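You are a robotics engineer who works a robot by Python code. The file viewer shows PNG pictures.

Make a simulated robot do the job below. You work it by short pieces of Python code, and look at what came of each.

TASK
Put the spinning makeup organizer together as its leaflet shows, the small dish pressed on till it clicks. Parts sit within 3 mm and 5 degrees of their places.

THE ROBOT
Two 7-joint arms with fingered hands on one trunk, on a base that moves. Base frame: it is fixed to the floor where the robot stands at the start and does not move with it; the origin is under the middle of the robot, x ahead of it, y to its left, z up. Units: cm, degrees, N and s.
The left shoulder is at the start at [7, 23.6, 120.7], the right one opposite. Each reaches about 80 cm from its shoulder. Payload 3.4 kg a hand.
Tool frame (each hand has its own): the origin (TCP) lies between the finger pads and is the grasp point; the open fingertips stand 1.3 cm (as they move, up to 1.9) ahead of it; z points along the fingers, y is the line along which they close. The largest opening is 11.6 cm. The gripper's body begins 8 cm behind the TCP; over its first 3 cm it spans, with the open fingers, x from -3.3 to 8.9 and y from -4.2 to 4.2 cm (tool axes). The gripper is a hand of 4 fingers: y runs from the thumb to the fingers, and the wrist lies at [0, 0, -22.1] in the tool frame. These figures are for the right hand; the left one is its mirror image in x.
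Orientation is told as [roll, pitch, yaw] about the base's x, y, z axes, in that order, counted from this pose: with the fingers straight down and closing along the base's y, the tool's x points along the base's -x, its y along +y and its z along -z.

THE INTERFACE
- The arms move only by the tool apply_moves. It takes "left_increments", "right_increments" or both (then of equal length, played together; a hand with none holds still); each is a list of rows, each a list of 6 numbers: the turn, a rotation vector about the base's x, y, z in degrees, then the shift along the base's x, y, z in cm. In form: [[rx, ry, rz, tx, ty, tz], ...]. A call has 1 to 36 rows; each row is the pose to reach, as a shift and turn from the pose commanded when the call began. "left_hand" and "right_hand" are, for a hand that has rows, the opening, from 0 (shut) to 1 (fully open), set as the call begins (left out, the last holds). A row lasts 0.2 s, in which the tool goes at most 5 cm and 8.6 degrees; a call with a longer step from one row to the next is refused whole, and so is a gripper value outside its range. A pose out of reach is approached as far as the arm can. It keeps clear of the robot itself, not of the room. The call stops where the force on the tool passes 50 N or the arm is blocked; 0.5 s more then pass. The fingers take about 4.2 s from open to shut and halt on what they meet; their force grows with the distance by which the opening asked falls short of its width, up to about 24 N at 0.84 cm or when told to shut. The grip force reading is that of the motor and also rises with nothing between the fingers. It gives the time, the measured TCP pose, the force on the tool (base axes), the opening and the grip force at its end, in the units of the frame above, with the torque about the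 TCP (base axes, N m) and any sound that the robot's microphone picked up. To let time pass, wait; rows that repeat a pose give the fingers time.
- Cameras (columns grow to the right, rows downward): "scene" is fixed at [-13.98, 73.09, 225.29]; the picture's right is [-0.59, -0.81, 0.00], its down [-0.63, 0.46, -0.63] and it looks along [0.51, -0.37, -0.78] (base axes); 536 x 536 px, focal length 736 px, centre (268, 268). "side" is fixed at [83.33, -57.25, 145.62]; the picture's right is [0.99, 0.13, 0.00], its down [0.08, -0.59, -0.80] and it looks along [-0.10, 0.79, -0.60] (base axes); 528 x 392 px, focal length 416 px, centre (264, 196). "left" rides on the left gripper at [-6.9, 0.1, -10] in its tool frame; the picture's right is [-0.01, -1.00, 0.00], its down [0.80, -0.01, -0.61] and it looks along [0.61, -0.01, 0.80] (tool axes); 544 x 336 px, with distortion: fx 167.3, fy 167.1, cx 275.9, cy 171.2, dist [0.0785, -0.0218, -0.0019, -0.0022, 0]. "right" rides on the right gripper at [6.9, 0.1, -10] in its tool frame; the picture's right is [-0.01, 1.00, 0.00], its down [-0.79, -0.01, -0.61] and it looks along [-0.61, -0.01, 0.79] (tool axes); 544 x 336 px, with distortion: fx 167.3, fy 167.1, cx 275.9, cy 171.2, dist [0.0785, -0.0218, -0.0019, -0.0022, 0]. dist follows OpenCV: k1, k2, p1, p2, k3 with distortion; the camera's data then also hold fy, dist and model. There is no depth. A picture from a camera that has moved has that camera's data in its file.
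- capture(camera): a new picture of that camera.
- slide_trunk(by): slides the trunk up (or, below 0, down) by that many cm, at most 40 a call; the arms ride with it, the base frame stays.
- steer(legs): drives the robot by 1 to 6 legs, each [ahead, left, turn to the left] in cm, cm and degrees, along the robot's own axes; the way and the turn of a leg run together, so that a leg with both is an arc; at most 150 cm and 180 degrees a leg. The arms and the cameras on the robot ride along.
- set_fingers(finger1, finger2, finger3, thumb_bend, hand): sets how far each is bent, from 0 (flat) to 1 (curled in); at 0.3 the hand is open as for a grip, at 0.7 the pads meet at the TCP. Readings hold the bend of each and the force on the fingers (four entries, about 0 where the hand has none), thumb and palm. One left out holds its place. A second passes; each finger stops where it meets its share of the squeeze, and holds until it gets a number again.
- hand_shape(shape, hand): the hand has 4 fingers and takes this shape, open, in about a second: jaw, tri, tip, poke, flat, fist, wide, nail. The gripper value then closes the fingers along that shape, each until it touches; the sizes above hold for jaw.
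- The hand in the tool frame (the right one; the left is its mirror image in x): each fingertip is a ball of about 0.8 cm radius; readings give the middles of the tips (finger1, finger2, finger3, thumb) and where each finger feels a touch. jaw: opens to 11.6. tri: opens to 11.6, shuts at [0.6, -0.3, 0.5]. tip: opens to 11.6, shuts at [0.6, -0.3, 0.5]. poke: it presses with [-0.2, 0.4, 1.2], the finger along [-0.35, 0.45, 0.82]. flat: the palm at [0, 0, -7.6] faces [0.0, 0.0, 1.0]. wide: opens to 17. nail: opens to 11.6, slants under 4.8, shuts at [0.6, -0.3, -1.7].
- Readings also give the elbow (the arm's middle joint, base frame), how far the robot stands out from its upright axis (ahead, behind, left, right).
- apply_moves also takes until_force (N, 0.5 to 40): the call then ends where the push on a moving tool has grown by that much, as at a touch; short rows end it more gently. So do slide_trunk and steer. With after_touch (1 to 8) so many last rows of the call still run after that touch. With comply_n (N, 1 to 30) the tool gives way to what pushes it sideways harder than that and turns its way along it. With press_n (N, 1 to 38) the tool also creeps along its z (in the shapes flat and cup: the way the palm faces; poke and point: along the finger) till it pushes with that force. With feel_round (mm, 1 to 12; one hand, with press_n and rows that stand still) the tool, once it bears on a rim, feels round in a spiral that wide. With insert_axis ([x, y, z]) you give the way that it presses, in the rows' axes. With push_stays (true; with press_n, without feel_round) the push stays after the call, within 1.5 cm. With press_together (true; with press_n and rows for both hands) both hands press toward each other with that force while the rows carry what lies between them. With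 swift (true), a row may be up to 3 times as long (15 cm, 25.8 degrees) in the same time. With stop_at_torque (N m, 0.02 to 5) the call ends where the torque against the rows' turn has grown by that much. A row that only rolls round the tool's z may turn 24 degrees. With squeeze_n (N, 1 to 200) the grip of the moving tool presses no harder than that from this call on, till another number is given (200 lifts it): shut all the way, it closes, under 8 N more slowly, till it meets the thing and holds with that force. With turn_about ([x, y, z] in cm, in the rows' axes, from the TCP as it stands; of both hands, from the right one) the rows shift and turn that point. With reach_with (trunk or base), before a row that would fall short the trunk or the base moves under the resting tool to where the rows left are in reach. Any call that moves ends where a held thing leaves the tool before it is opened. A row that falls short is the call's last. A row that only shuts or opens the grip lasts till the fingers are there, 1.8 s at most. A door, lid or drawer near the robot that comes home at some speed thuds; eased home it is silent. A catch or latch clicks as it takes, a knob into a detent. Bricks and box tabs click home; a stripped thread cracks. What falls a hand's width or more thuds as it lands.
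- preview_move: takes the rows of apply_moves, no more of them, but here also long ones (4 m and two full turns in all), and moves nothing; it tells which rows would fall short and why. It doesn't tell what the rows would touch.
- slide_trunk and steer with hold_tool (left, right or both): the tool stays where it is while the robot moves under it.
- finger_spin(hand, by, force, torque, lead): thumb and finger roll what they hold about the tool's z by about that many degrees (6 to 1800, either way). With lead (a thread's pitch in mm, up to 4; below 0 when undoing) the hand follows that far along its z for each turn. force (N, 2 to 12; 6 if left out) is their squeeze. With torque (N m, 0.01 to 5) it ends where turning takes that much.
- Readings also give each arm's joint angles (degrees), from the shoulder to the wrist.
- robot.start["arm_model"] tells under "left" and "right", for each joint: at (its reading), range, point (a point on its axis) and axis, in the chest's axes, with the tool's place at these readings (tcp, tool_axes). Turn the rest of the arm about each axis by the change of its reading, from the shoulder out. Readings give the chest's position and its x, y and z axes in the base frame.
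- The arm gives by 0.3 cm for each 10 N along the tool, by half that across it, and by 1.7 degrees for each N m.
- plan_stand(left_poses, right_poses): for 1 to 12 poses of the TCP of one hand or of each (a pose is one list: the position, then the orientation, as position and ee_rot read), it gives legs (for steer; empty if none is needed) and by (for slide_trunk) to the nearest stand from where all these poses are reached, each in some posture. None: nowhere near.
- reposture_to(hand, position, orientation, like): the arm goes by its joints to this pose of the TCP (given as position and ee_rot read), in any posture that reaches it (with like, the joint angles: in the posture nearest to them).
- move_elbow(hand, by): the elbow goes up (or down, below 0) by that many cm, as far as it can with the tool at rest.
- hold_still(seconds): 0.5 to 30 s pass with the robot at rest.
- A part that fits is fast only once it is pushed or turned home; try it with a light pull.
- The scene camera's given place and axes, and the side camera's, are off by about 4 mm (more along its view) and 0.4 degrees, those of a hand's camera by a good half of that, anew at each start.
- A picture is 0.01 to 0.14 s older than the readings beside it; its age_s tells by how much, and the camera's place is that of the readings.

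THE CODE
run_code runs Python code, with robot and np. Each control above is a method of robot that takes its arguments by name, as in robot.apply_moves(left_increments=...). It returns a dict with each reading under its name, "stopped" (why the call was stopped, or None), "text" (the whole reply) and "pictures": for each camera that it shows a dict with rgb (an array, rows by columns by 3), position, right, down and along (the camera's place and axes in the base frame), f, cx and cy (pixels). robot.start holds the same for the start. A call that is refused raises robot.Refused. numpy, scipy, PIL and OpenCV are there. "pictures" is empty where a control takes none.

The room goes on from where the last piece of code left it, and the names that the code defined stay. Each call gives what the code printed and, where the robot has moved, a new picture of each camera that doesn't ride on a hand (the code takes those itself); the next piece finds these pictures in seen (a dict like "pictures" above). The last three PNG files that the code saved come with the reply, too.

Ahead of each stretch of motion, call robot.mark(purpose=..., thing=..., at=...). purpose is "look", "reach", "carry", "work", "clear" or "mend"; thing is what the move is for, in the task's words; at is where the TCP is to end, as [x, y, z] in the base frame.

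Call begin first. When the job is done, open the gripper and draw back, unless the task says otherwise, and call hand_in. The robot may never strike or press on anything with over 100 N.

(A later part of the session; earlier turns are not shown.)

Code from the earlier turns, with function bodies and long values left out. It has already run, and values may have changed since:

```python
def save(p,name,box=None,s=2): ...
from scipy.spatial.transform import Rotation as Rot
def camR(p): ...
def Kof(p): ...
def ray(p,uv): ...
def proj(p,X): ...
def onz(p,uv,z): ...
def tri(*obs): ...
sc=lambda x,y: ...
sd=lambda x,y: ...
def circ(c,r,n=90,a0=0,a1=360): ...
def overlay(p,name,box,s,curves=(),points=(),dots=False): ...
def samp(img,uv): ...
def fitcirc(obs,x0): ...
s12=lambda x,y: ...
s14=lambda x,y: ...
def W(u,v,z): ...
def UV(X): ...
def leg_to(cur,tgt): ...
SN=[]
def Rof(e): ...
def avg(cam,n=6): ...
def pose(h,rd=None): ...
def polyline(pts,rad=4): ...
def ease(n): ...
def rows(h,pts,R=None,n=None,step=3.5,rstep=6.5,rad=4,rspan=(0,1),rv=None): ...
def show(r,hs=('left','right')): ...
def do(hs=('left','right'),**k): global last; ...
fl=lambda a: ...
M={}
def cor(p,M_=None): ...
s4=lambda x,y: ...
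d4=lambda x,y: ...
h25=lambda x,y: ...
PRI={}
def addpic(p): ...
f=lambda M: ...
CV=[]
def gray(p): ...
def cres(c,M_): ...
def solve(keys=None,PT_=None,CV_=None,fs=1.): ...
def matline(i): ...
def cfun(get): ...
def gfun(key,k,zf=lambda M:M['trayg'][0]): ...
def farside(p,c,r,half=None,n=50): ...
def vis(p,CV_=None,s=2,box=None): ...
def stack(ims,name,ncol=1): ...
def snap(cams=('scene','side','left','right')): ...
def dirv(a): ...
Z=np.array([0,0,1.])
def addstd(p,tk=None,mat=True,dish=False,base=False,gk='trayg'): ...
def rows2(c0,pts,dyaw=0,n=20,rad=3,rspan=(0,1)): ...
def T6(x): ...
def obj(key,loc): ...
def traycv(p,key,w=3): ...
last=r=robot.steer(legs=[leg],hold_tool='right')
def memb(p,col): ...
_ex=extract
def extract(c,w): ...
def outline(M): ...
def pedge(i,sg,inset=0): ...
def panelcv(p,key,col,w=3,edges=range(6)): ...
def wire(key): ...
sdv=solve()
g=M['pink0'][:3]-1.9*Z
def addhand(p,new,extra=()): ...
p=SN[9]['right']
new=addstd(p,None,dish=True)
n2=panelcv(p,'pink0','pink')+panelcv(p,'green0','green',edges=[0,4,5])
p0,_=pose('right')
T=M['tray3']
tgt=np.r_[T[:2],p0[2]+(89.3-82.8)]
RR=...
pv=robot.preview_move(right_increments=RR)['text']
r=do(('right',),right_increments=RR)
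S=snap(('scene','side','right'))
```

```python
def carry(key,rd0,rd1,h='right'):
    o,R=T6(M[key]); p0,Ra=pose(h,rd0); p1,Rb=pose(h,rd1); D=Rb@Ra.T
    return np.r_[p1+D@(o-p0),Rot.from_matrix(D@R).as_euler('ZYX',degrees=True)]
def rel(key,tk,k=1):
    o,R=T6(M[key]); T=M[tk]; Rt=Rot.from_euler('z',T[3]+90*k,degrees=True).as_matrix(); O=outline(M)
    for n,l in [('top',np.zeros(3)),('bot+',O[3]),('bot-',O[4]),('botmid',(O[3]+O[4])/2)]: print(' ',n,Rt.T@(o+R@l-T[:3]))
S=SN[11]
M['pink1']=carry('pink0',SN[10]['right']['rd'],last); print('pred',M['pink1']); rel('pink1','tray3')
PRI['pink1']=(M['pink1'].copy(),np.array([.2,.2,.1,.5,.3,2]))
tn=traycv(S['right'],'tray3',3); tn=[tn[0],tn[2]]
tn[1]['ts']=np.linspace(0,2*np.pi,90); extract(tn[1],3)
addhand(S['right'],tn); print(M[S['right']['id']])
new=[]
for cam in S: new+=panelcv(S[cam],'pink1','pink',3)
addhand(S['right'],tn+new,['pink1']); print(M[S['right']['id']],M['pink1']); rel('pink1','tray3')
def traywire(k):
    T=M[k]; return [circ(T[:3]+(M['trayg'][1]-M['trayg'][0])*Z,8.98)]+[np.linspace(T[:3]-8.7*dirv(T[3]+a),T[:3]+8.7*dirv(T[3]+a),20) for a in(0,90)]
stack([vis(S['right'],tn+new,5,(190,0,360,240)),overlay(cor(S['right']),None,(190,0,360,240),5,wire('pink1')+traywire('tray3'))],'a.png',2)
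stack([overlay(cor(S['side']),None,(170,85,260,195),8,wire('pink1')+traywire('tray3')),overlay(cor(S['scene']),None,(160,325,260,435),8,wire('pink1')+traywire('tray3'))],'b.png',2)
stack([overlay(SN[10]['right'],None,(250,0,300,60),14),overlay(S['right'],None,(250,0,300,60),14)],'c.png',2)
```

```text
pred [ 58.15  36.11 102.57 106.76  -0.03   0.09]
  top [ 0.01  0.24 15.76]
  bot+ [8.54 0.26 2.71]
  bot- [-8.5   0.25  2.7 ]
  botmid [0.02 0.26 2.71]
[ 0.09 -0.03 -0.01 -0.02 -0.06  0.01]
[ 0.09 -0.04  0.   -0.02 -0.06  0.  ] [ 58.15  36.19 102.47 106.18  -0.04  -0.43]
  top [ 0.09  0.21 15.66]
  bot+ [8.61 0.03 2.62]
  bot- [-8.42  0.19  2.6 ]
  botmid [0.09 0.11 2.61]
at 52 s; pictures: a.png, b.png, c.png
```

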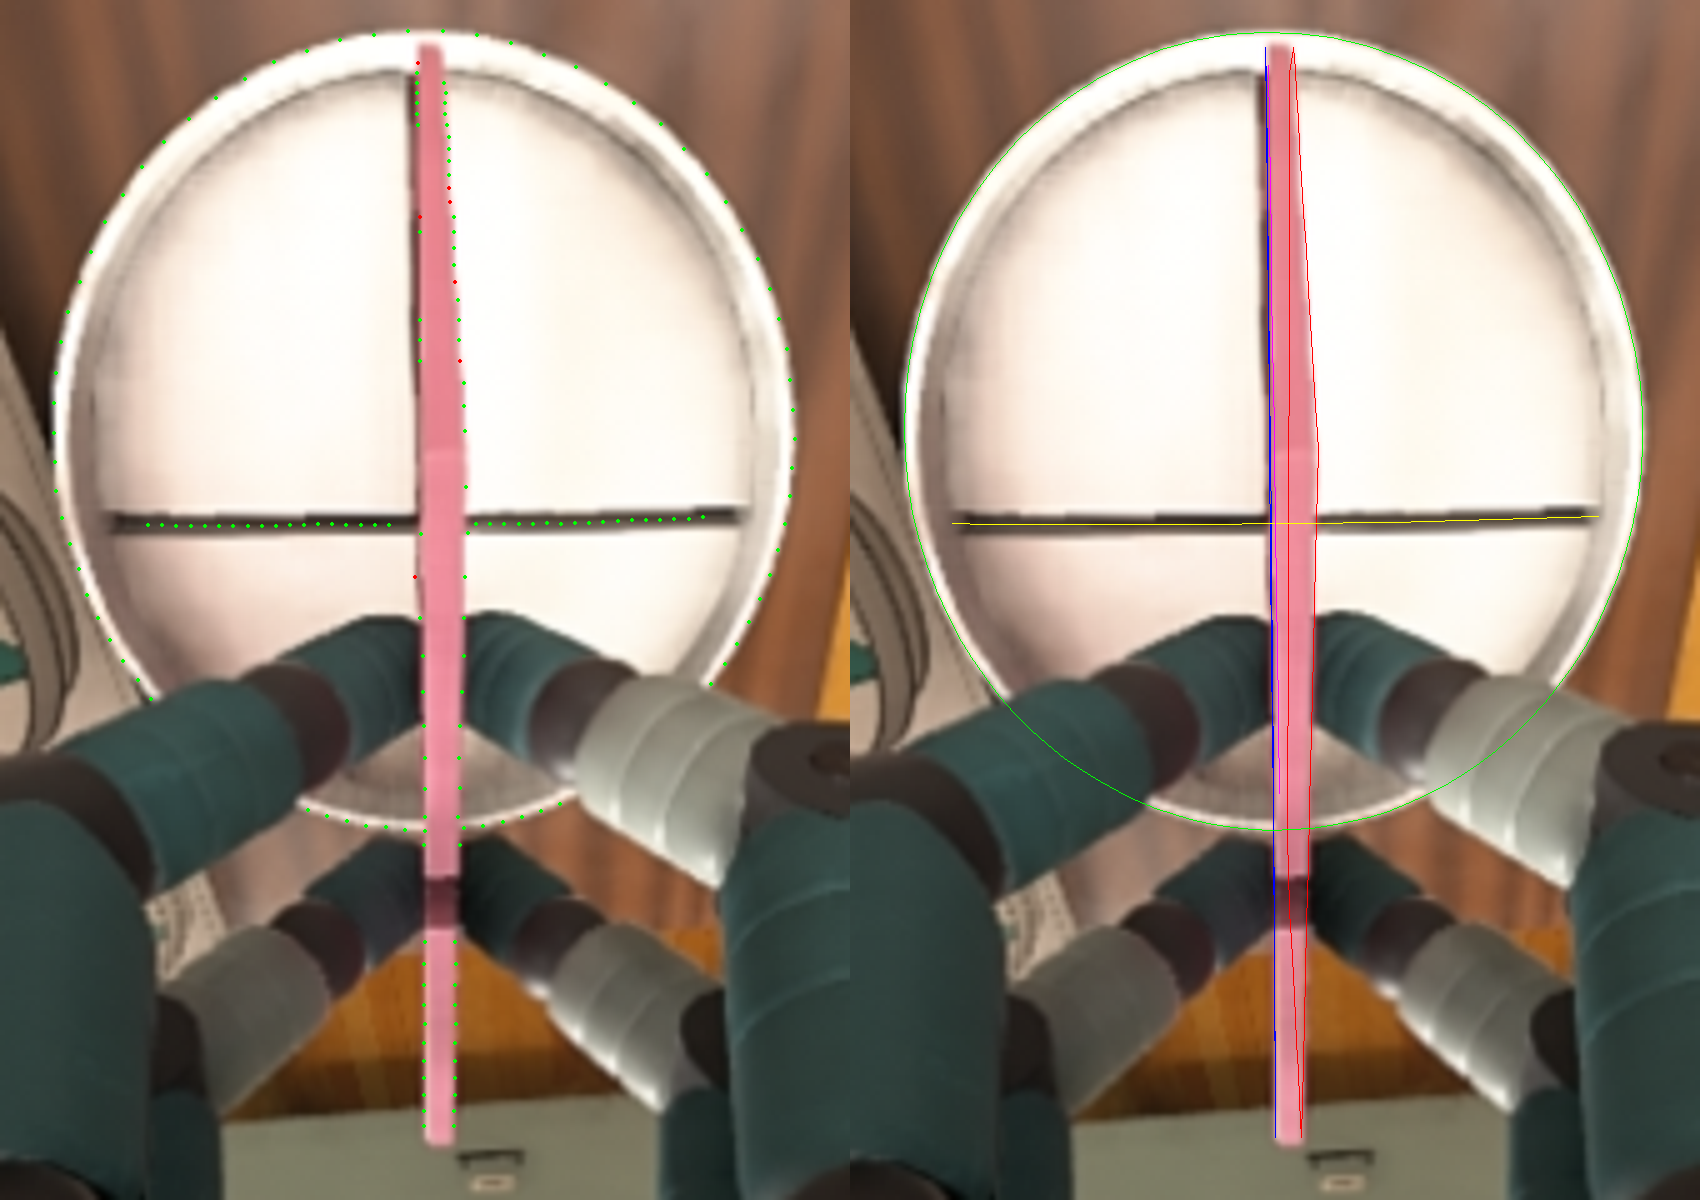

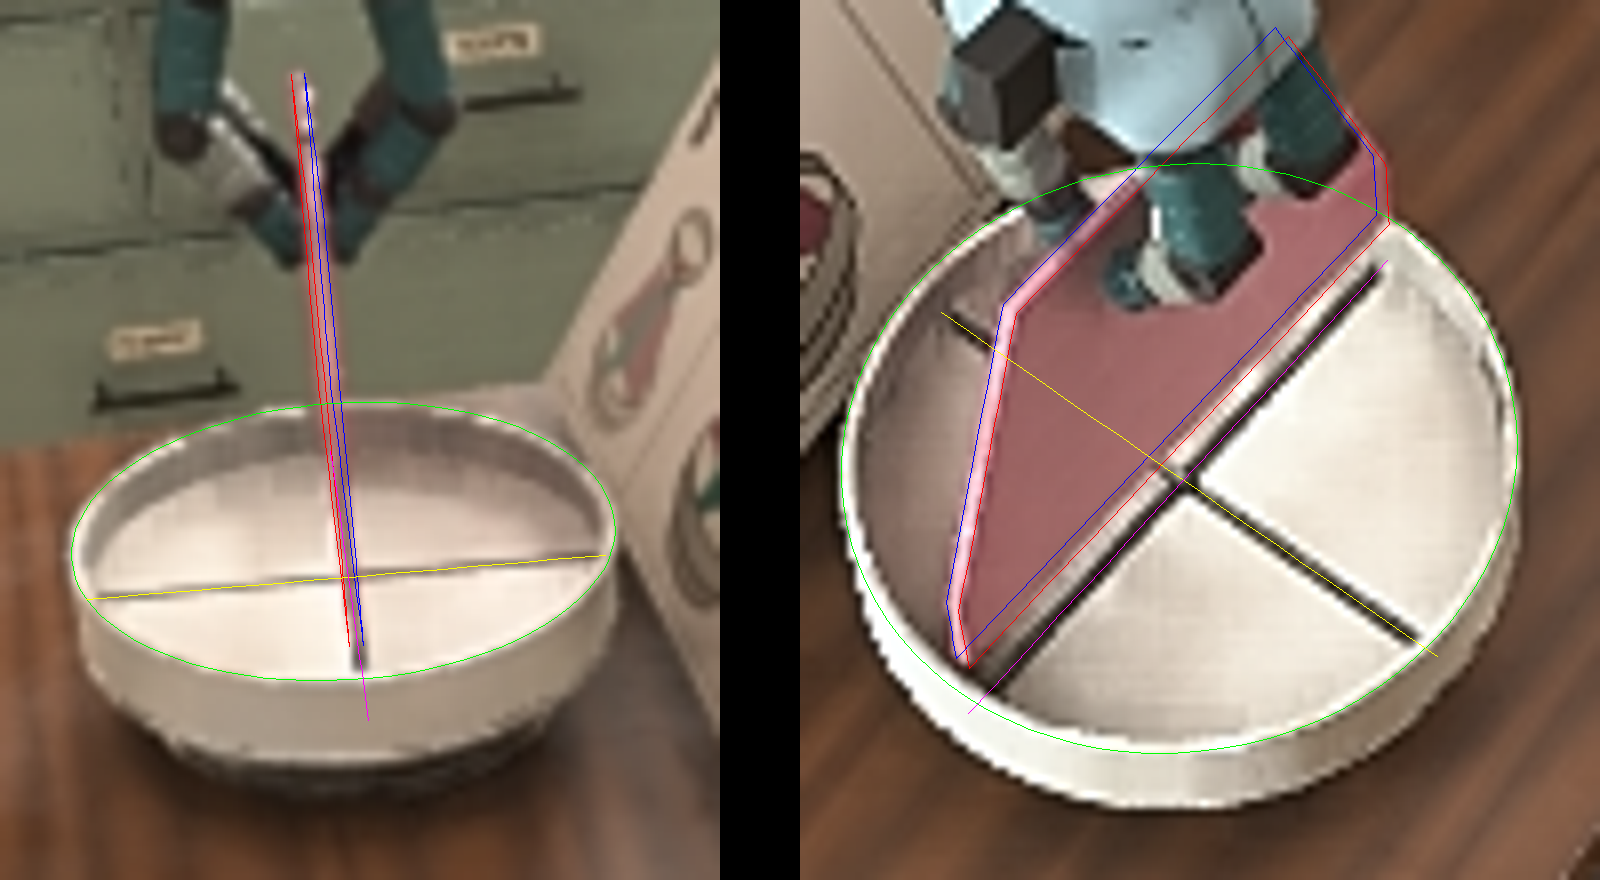

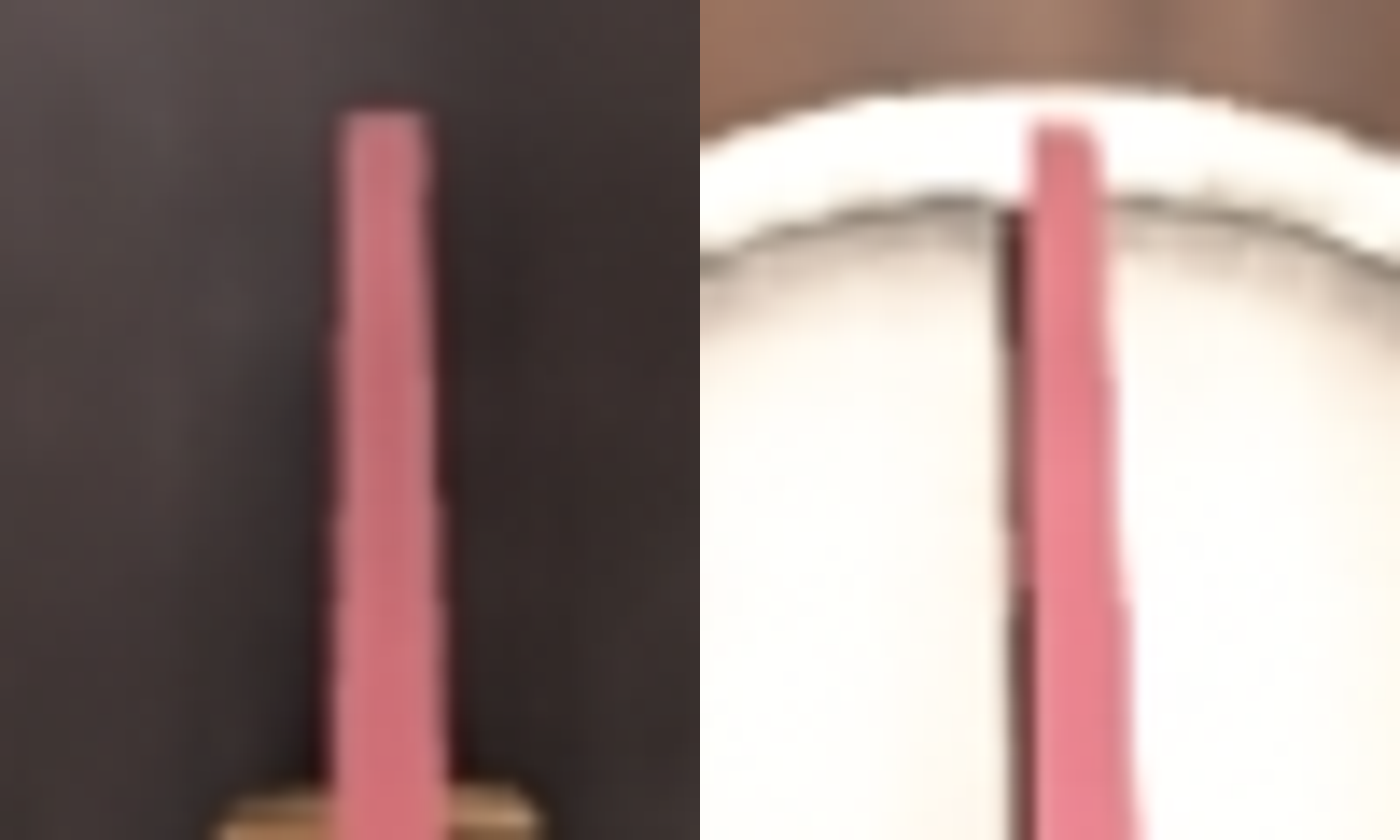

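```python
CV.extend(tn+new)
def down(dz,along=0,across=0,dyaw=0,az=106.7,step=.35,nl=2,tilt=(0,0)):
    d=along*dirv(az)+across*dirv(az+90); n=int(np.ceil(abs(dz)/step)); rv=dyaw*Z+tilt[0]*dirv(az)+tilt[1]*dirv(az+90)
    return [fl(np.r_[rv*min(1,(i+1)/nl),d*min(1,(i+1)/nl)-Z*dz*(i+1)/n]) for i in range(n)]
def measure_panel(old,key,col,rd0,tk,k=1,free=False,crossonly=True):
    S=snap(('scene','side','right'))
    M[key]=carry(old,rd0,last); print('pred',M[key])
    PRI[key]=(M[key].copy(),np.array([.15,.15,.1,.5,.3,2]))
    tn=traycv(S['right'],tk,3); tn=[tn[0],tn[2]] if k==1 else [tn[2]]
    tn[-1]['ts']=np.linspace(0,2*np.pi,90); extract(tn[-1],3)
    if free:
        for cam in('scene','side'): tn+=traycv(S[cam],tk,2)
    new=[]
    for cam in S: new+=panelcv(S[cam],key,col,3,edges=[0,1,2,4,5])
    addhand(S['right'],tn+new,[key]+([tk] if free else [])); print(M[S['right']['id']],M[key],M[tk]); rel(key,tk,k)
    stack([overlay(S['right'],None,(180,0,370,240),4.5),overlay(cor(S['right']),None,(180,0,370,240),4.5,wire(key)+traywire(tk))],'a.png',2)
    stack([overlay(cor(S['side']),None,(170,85,260,195),8,wire(key)+traywire(tk),dots=True),overlay(cor(S['scene']),None,(160,325,260,435),8,wire(key)+traywire(tk),dots=True)],'b.png',2)
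    return S
rd0=last
r=do(('right',),right_increments=down(2.1,-.06,-.15,.45),until_force=4)
S=measure_panel('pink1','pink2','pink',rd0,'tray3')
```

```text
t 54.3 stopped: None {"right joints allow a turn about the tool's z of": [60.0, -280.0], 'trunk travel left (down, up)': [-79.5, 14.5], 'robot x, y, heading': [26.76, -9.97, 88.8]}
right uvz [68.01 10.57 98.31] {'position': [58.6, 36.1, 98.31], 'ee_rot': [0.1, 0.0, 107.2], 'force': [0.0, -0.2, -0.6], 'torque': [0.0, -0.02, -0.02], 'width': 0.21, 'finger_force': 19.9, 'shape': 'jaw', 'bend': [0.7, 0.71, 0.71, 0.72], 'finger forces': [17.8, 17.9, 18.0, 0.1, 17.8, 0.1], 'fingertips': [[1.86, 0.63, 0.4], [-1.94, 0.73, 0.4], [-1.86, -0.77, 0.4], [1.74, -0.53, 0.42]], 'touch': [[1.93, 0.26, 0.34], [-1.87, 0.21, 0.41], [-2.0, -0.24, 0.49], [1.79, -0.15, 0.3]], 'joint angles': [73.9, 63.7, -84.8, 101.3, -98.8, 82.1, 109.3], 'elbow': [74.12, 10.04, 125.0]}
snap 12
pred [ 58.52  36.24 100.36 106.48  -0.04  -0.33]
[-0.09 -0.07  0.02 -0.08  0.04  0.05] [ 58.39  36.25 100.31 106.66  -0.02  -0.46] [58.37 36.16 86.81 16.72 -0.01 -0.01]
  top [ 0.08 -0.04 13.5 ]
  bot+ [ 8.6  -0.15  0.45]
  bot- [-8.44 -0.13  0.44]
  botmid [ 0.08 -0.14  0.44]
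at 54 s; pictures: scene, side, a.png, b.png
```

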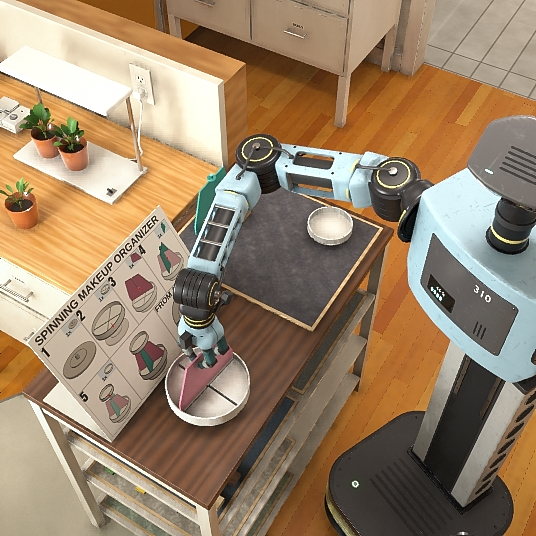

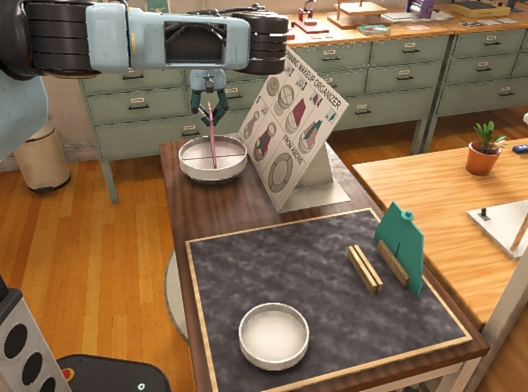

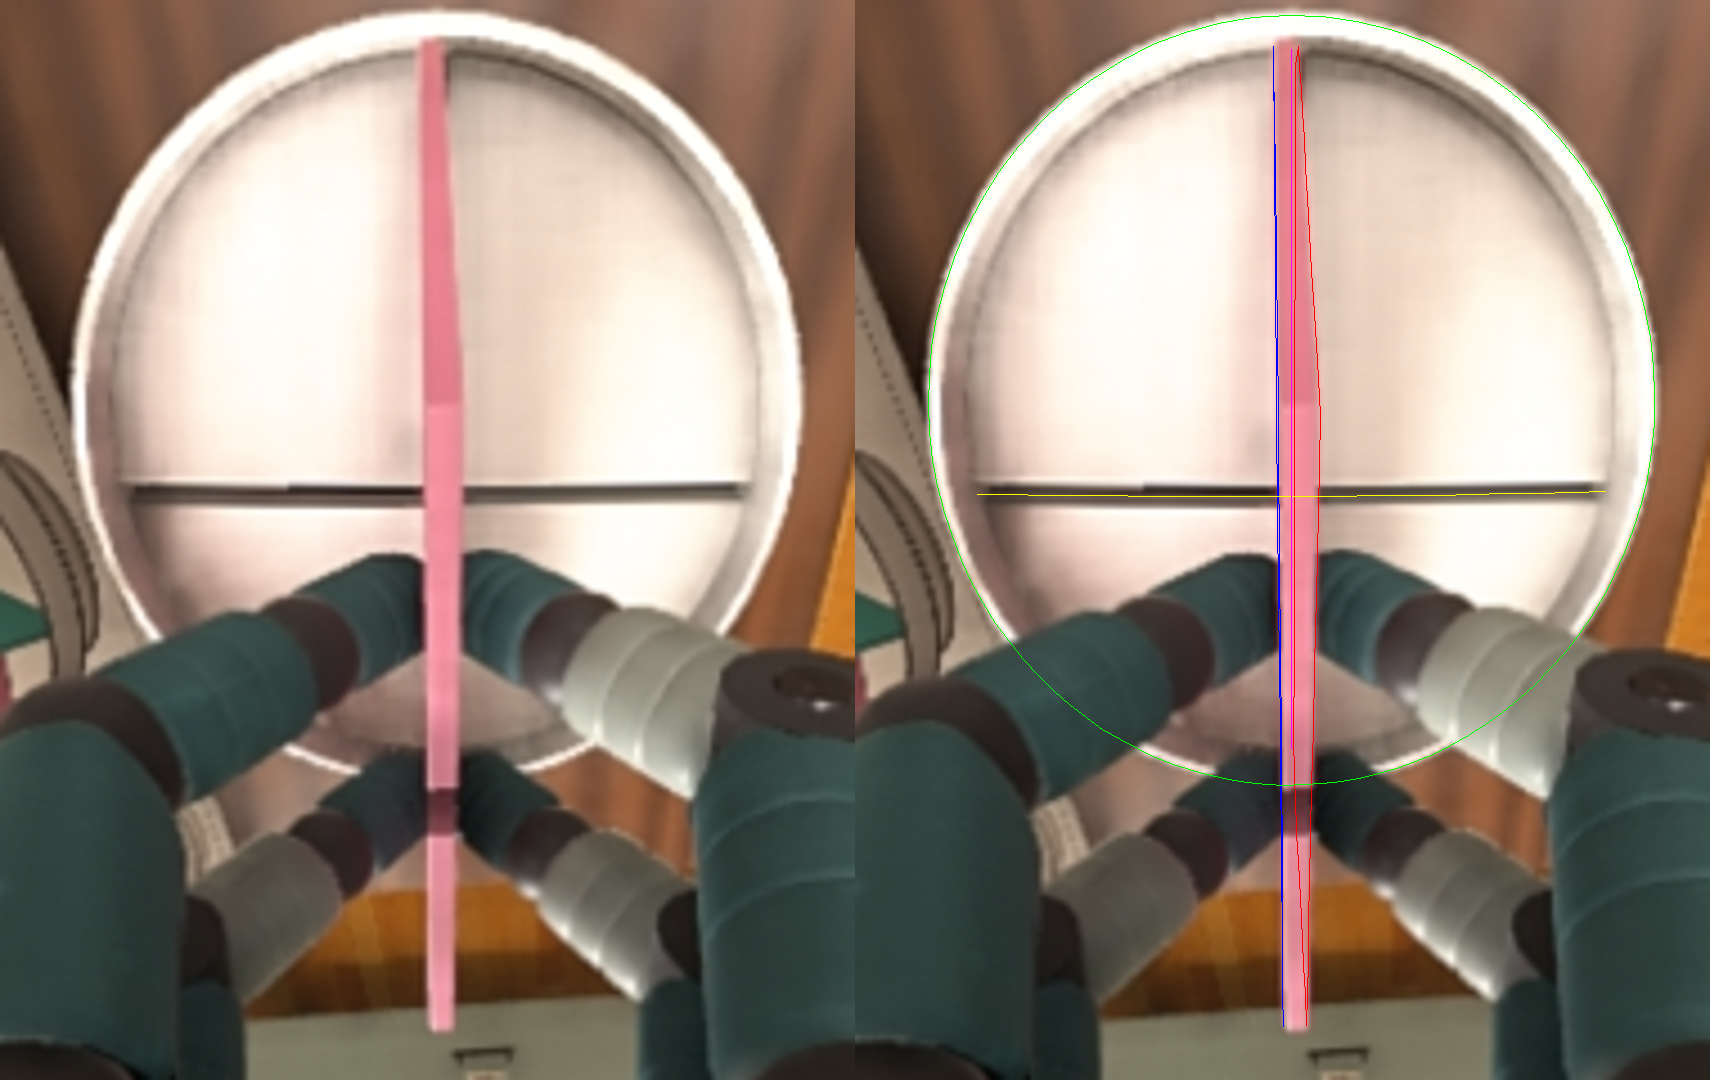

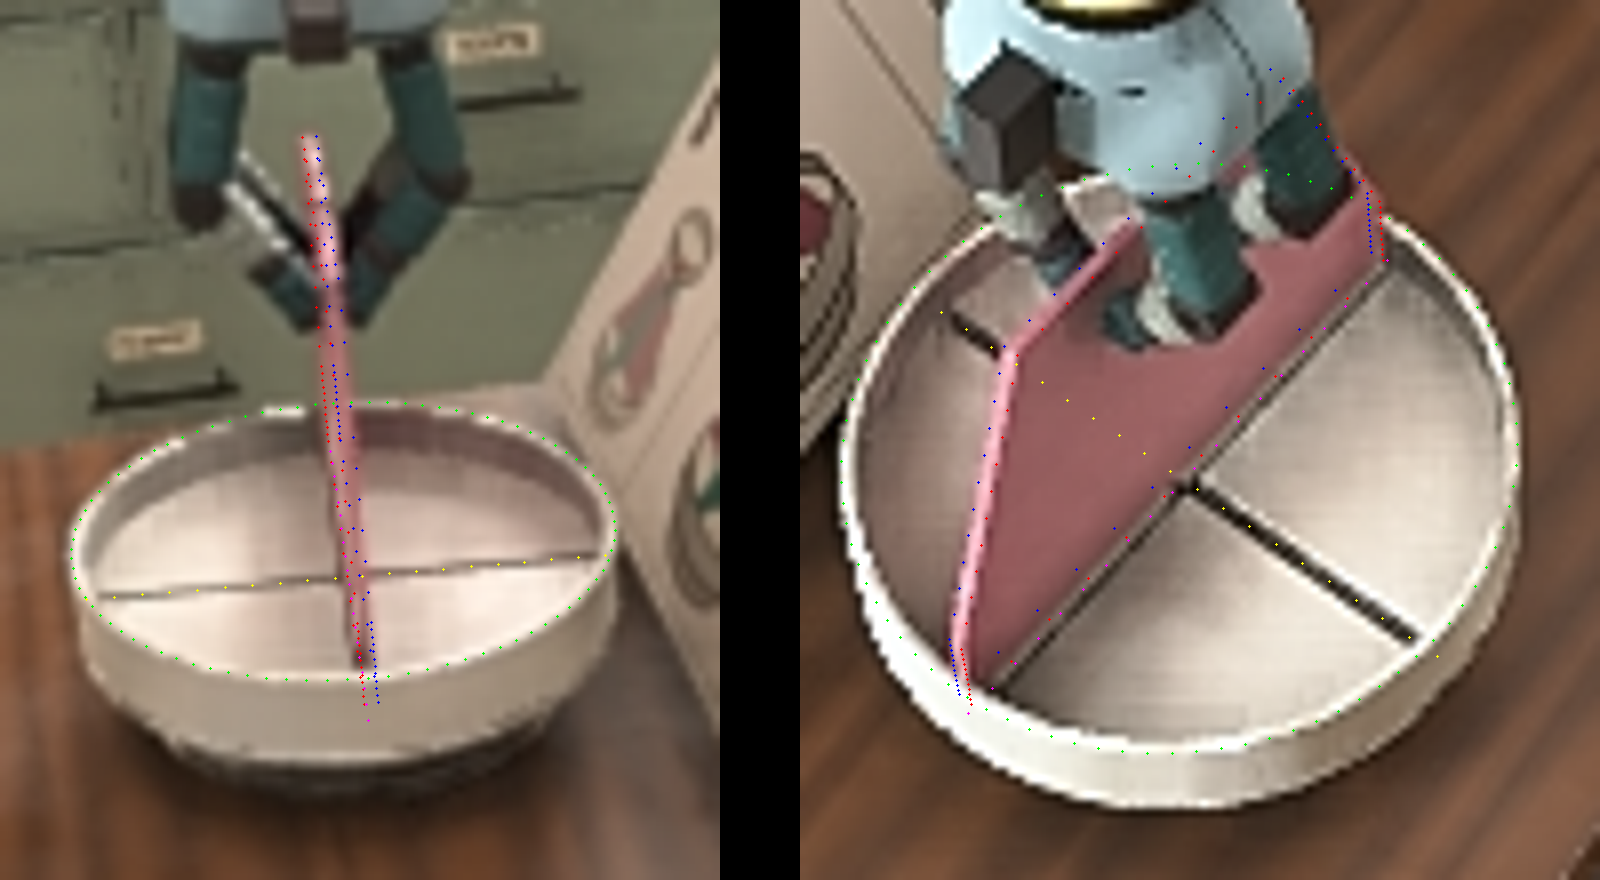

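```python
rd0=last
r=do(('right',),right_increments=down(1.8,-.05,.12,0,step=.18,nl=1),until_force=5)
S=measure_panel('pink2','pink3','pink',rd0,'tray3')
```

```text
t 56.6 stopped: None {"right joints allow a turn about the tool's z of": [60.0, -280.0], 'trunk travel left (down, up)': [-79.5, 14.5], 'robot x, y, heading': [26.76, -9.97, 88.8]}
right uvz [67.85 10.64 96.77] {'position': [58.43, 36.1, 96.77], 'ee_rot': [0.1, 0.0, 107.2], 'force': [-0.4, -0.2, 2.2], 'torque': [0.01, 0.02, 0.0], 'width': 0.21, 'finger_force': 19.8, 'shape': 'jaw', 'bend': [0.7, 0.71, 0.71, 0.72], 'finger forces': [18.4, 18.3, 18.4, 0.0, 17.8, 0.0], 'fingertips': [[1.86, 0.63, 0.4], [-1.94, 0.73, 0.4], [-1.86, -0.77, 0.4], [1.74, -0.53, 0.42]], 'touch': [[1.95, 0.29, 0.43], [-1.83, 0.15, 0.44], [-1.99, -0.12, 0.38], [1.82, -0.08, 0.38]], 'joint angles': [72.2, 63.2, -85.5, 100.3, -99.9, 80.1, 109.1], 'elbow': [74.05, 10.08, 124.54]}
snap 13
pred [ 58.22  36.25  98.77 106.66  -0.02  -0.46]
[ 0.    0.05  0.01  0.05 -0.02  0.05] [ 58.58  36.07  98.64 106.5    0.29  -0.42] [58.37 36.16 86.81 16.72 -0.01 -0.01]
  top [-0.15 -0.18 11.83]
  bot+ [ 8.3  -0.3  -1.27]
  bot- [-8.74 -0.24 -1.18]
  botmid [-0.22 -0.27 -1.22]
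at 57 s; pictures: scene, side, a.png, b.png
```

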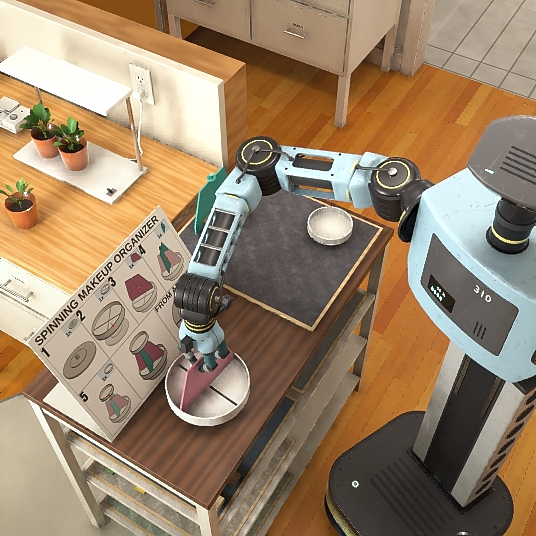

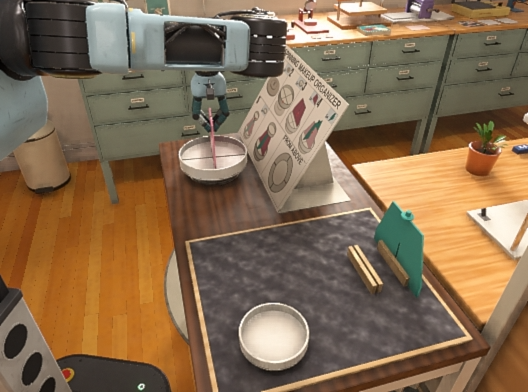

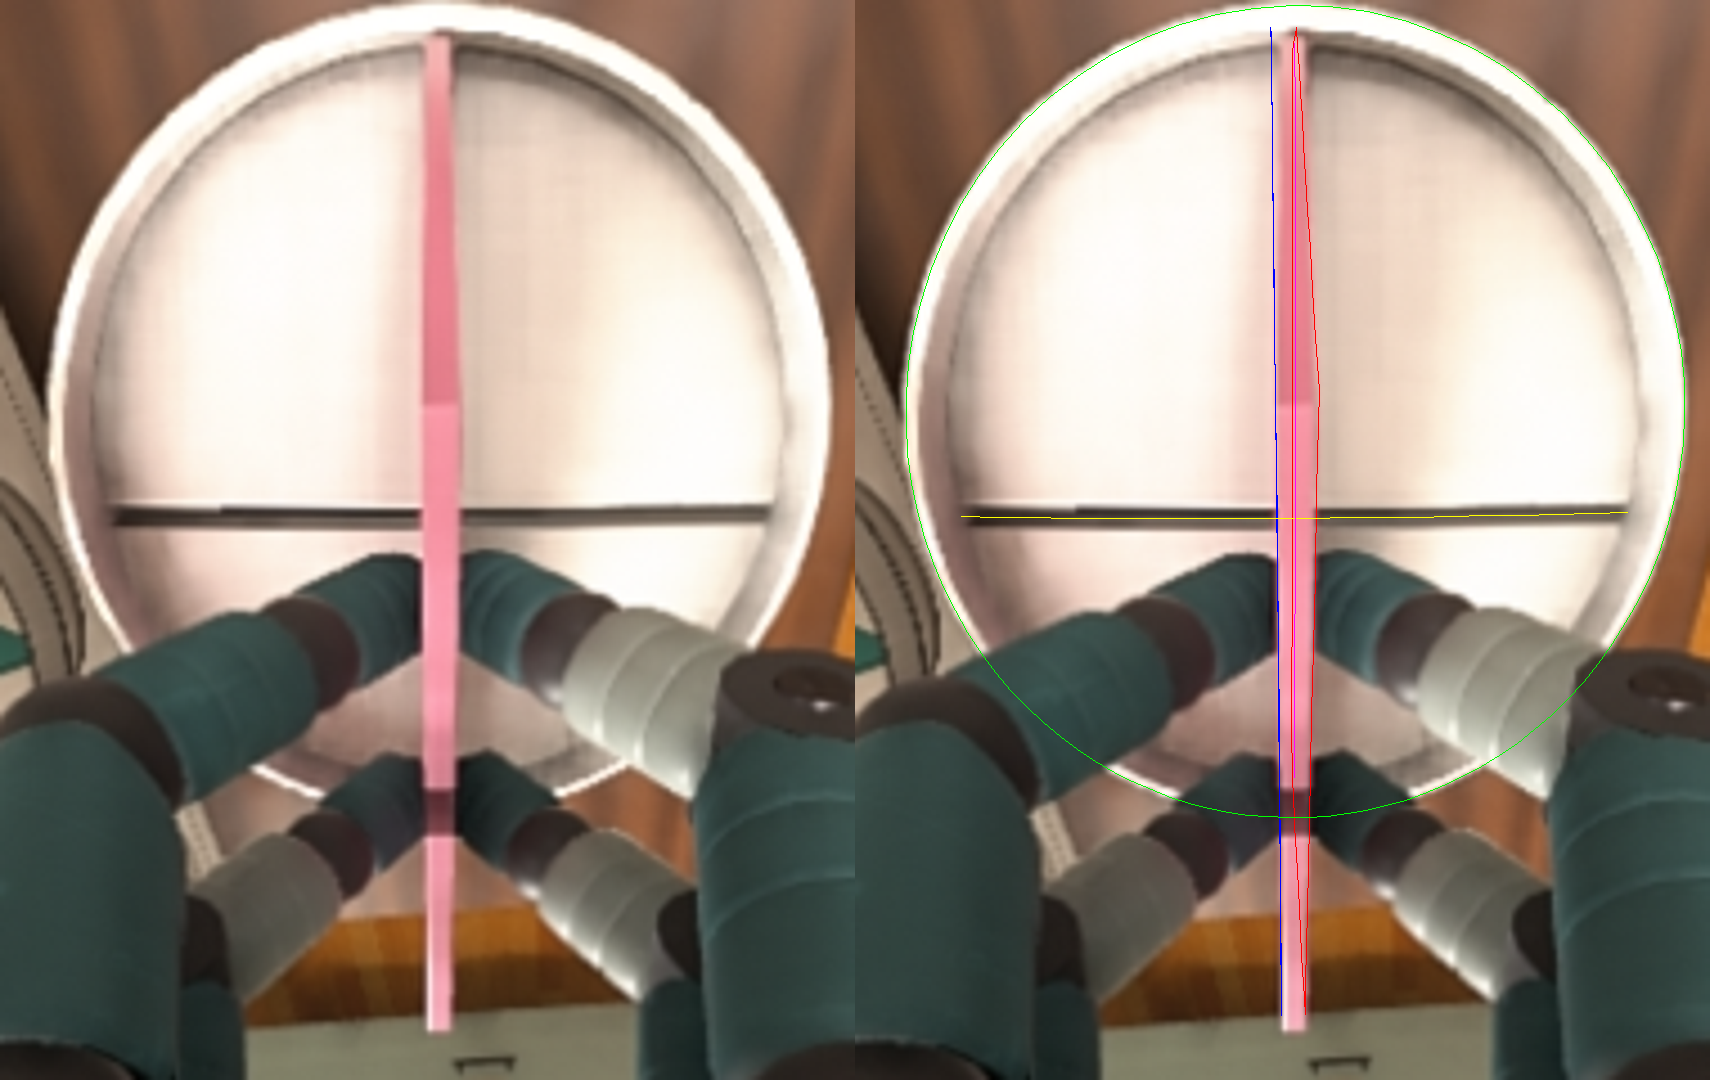

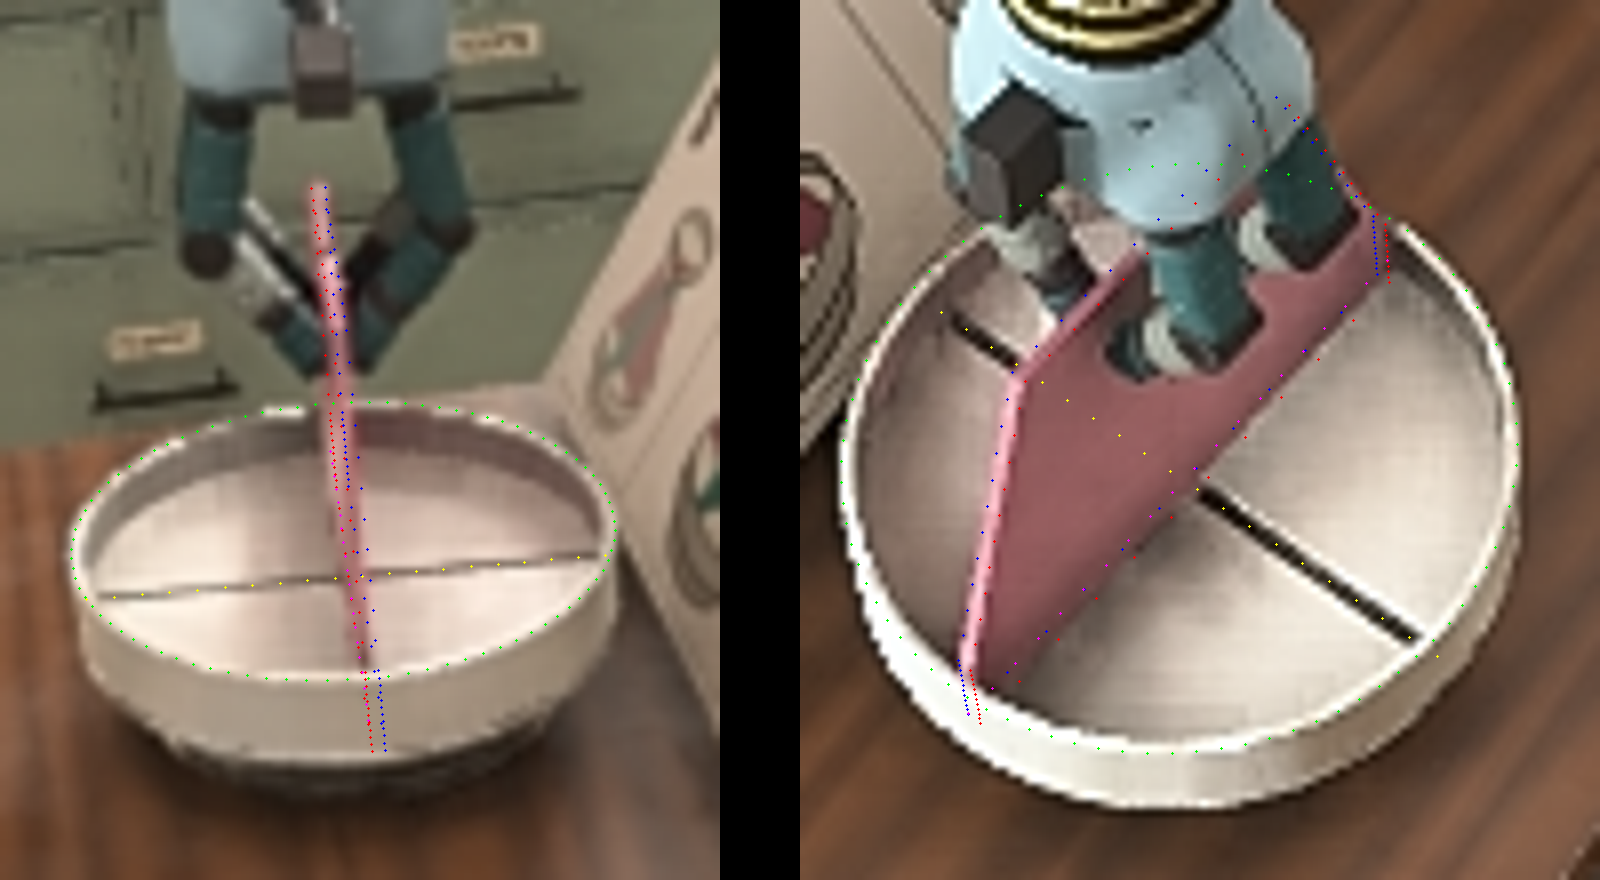

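```python
robot.mark(purpose='work',thing='pink panel',at=fl(pose('right')[0]-.1*Z))
r=do(('right',),right_increments=down(.5,step=.125),until_force=7)
```

```text
t 57.9 stopped: stopped in row 4 (right hand): the force on the tool changed by as much as was asked; the commanded pose now lies on the row's line, as far along as the tool got {"right joints allow a turn about the tool's z of": [60.0, -280.0], 'trunk travel left (down, up)': [-79.5, 14.5], 'robot x, y, heading': [26.76, -9.97, 88.8]}
right uvz [67.84 10.7  96.77] {'position': [58.39, 36.15, 96.77], 'ee_rot': [0.1, 0.0, 107.2], 'force': [0.3, 0.2, 2.9], 'torque': [-0.02, 0.04, -0.02], 'width': 0.21, 'finger_force': 20.1, 'shape': 'jaw', 'bend': [0.71, 0.71, 0.71, 0.72], 'finger forces': [19.0, 18.3, 18.9, 0.1, 18.1, 0.0], 'fingertips': [[1.86, 0.63, 0.4], [-1.94, 0.73, 0.4], [-1.86, -0.77, 0.4], [1.74, -0.53, 0.42]], 'touch': [[1.95, 0.18, 0.4], [-1.92, 0.2, 0.4], [-1.85, -0.14, 0.36], [1.83, -0.26, 0.42]], 'joint angles': [72.1, 63.1, -85.3, 100.3, -100.0, 80.2, 109.1], 'elbow': [74.05, 9.96, 124.41]}
at 58 s; pictures: scene, side
```

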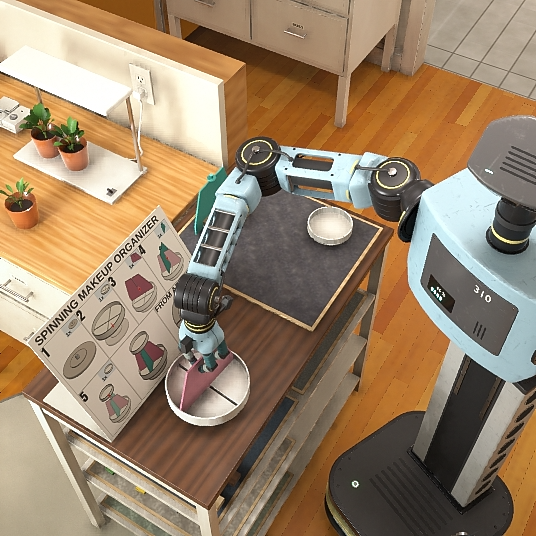

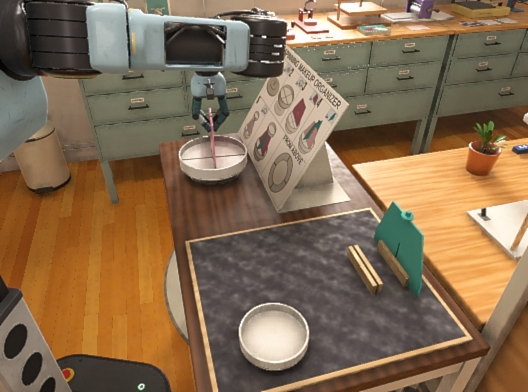

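```python
p0,_=pose('right')
robot.mark(purpose='clear',thing='pink panel',at=fl(p0+5*Z))
r=do(('right',),right_increments=[[0]*6]*4+[[0,0,0,0,0,z] for z in (.6,1.8,3.4,5)],right_hand=0.23)
S=snap(('scene','side','right'))
g=M['green0'][:3]-1.9*Z
robot.mark(purpose='reach',thing='green panel',at=fl(g))
RR=rows('right',[W(77,-23,103),g+8*Z,g],Rof([0,0,M['green0'][3]]),step=3.5,rad=4,rspan=(0,.8))
pv=robot.preview_move(right_increments=RR)['text']; print(pv); assert pv.startswith('every row')
r=do(('right',),right_increments=RR); print(g)
S=snap(('scene','side','right'))
save(SN[-2]['right'],'b.png',None,2.5)
overlay(cor(S['right']),'c.png',(0,0,544,336),2.5,wire('green0'))
```

```text
t 61.0 stopped: None {"right joints allow a turn about the tool's z of": [60.0, -280.0], 'trunk travel left (down, up)': [-79.5, 14.5], 'robot x, y, heading': [26.76, -9.97, 88.8]}
right uvz [ 67.95  10.77 101.61] {'position': [58.47, 36.26, 101.61], 'ee_rot': [0.1, 0.0, 107.2], 'force': [0.4, -0.2, -0.3], 'torque': [-0.01, 0.0, -0.04], 'width': 2.9, 'finger_force': 0.0, 'shape': 'jaw', 'bend': [0.61, 0.61, 0.61, 0.6], 'finger forces': [0.1, 0.0, 0.0, 0.1, 0.0, 0.0], 'fingertips': [[1.88, 2.05, 0.37], [-1.9, 2.11, 0.41], [-1.92, -2.13, 0.38], [1.81, -2.17, 0.37]], 'joint angles': [76.2, 64.4, -82.0, 102.7, -96.8, 86.7, 109.5], 'elbow': [74.53, 9.88, 125.64]}
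snap 14
every row is in reach
right fingertips at the last pose, as now bent (base frame): [[101.5, 2.8, 93.5], [100.0, 6.3, 93.5], [103.9, 7.9, 93.5], [105.4, 4.5, 93.5]]
t 66.2 stopped: None {"right joints allow a turn about the tool's z of": [160.0, -180.0], 'trunk travel left (down, up)': [-79.5, 14.5], 'robot x, y, heading': [26.76, -9.97, 88.8]}
right uvz [ 96.75 -34.79  93.71] {'position': [102.67, 5.42, 93.71], 'ee_rot': [-0.1, -0.1, 112.7], 'force': [0.3, 0.7, 0.1], 'torque': [-0.01, -0.01, 0.02], 'width': 2.9, 'finger_force': 0.0, 'shape': 'jaw', 'bend': [0.61, 0.61, 0.61, 0.6], 'finger forces': [0.0, 0.1, 0.1, 0.0, 0.0, 0.1], 'fingertips': [[1.88, 2.05, 0.37], [-1.9, 2.11, 0.41], [-1.92, -2.13, 0.38], [1.81, -2.17, 0.37]], 'joint angles': [77.0, 101.7, -114.4, 52.4, -63.1, 63.2, 9.6], 'elbow': [77.76, -7.54, 128.47]}
[102.73   5.49  93.93]
snap 15
at 66 s; pictures: scene, side, b.png, c.png
```

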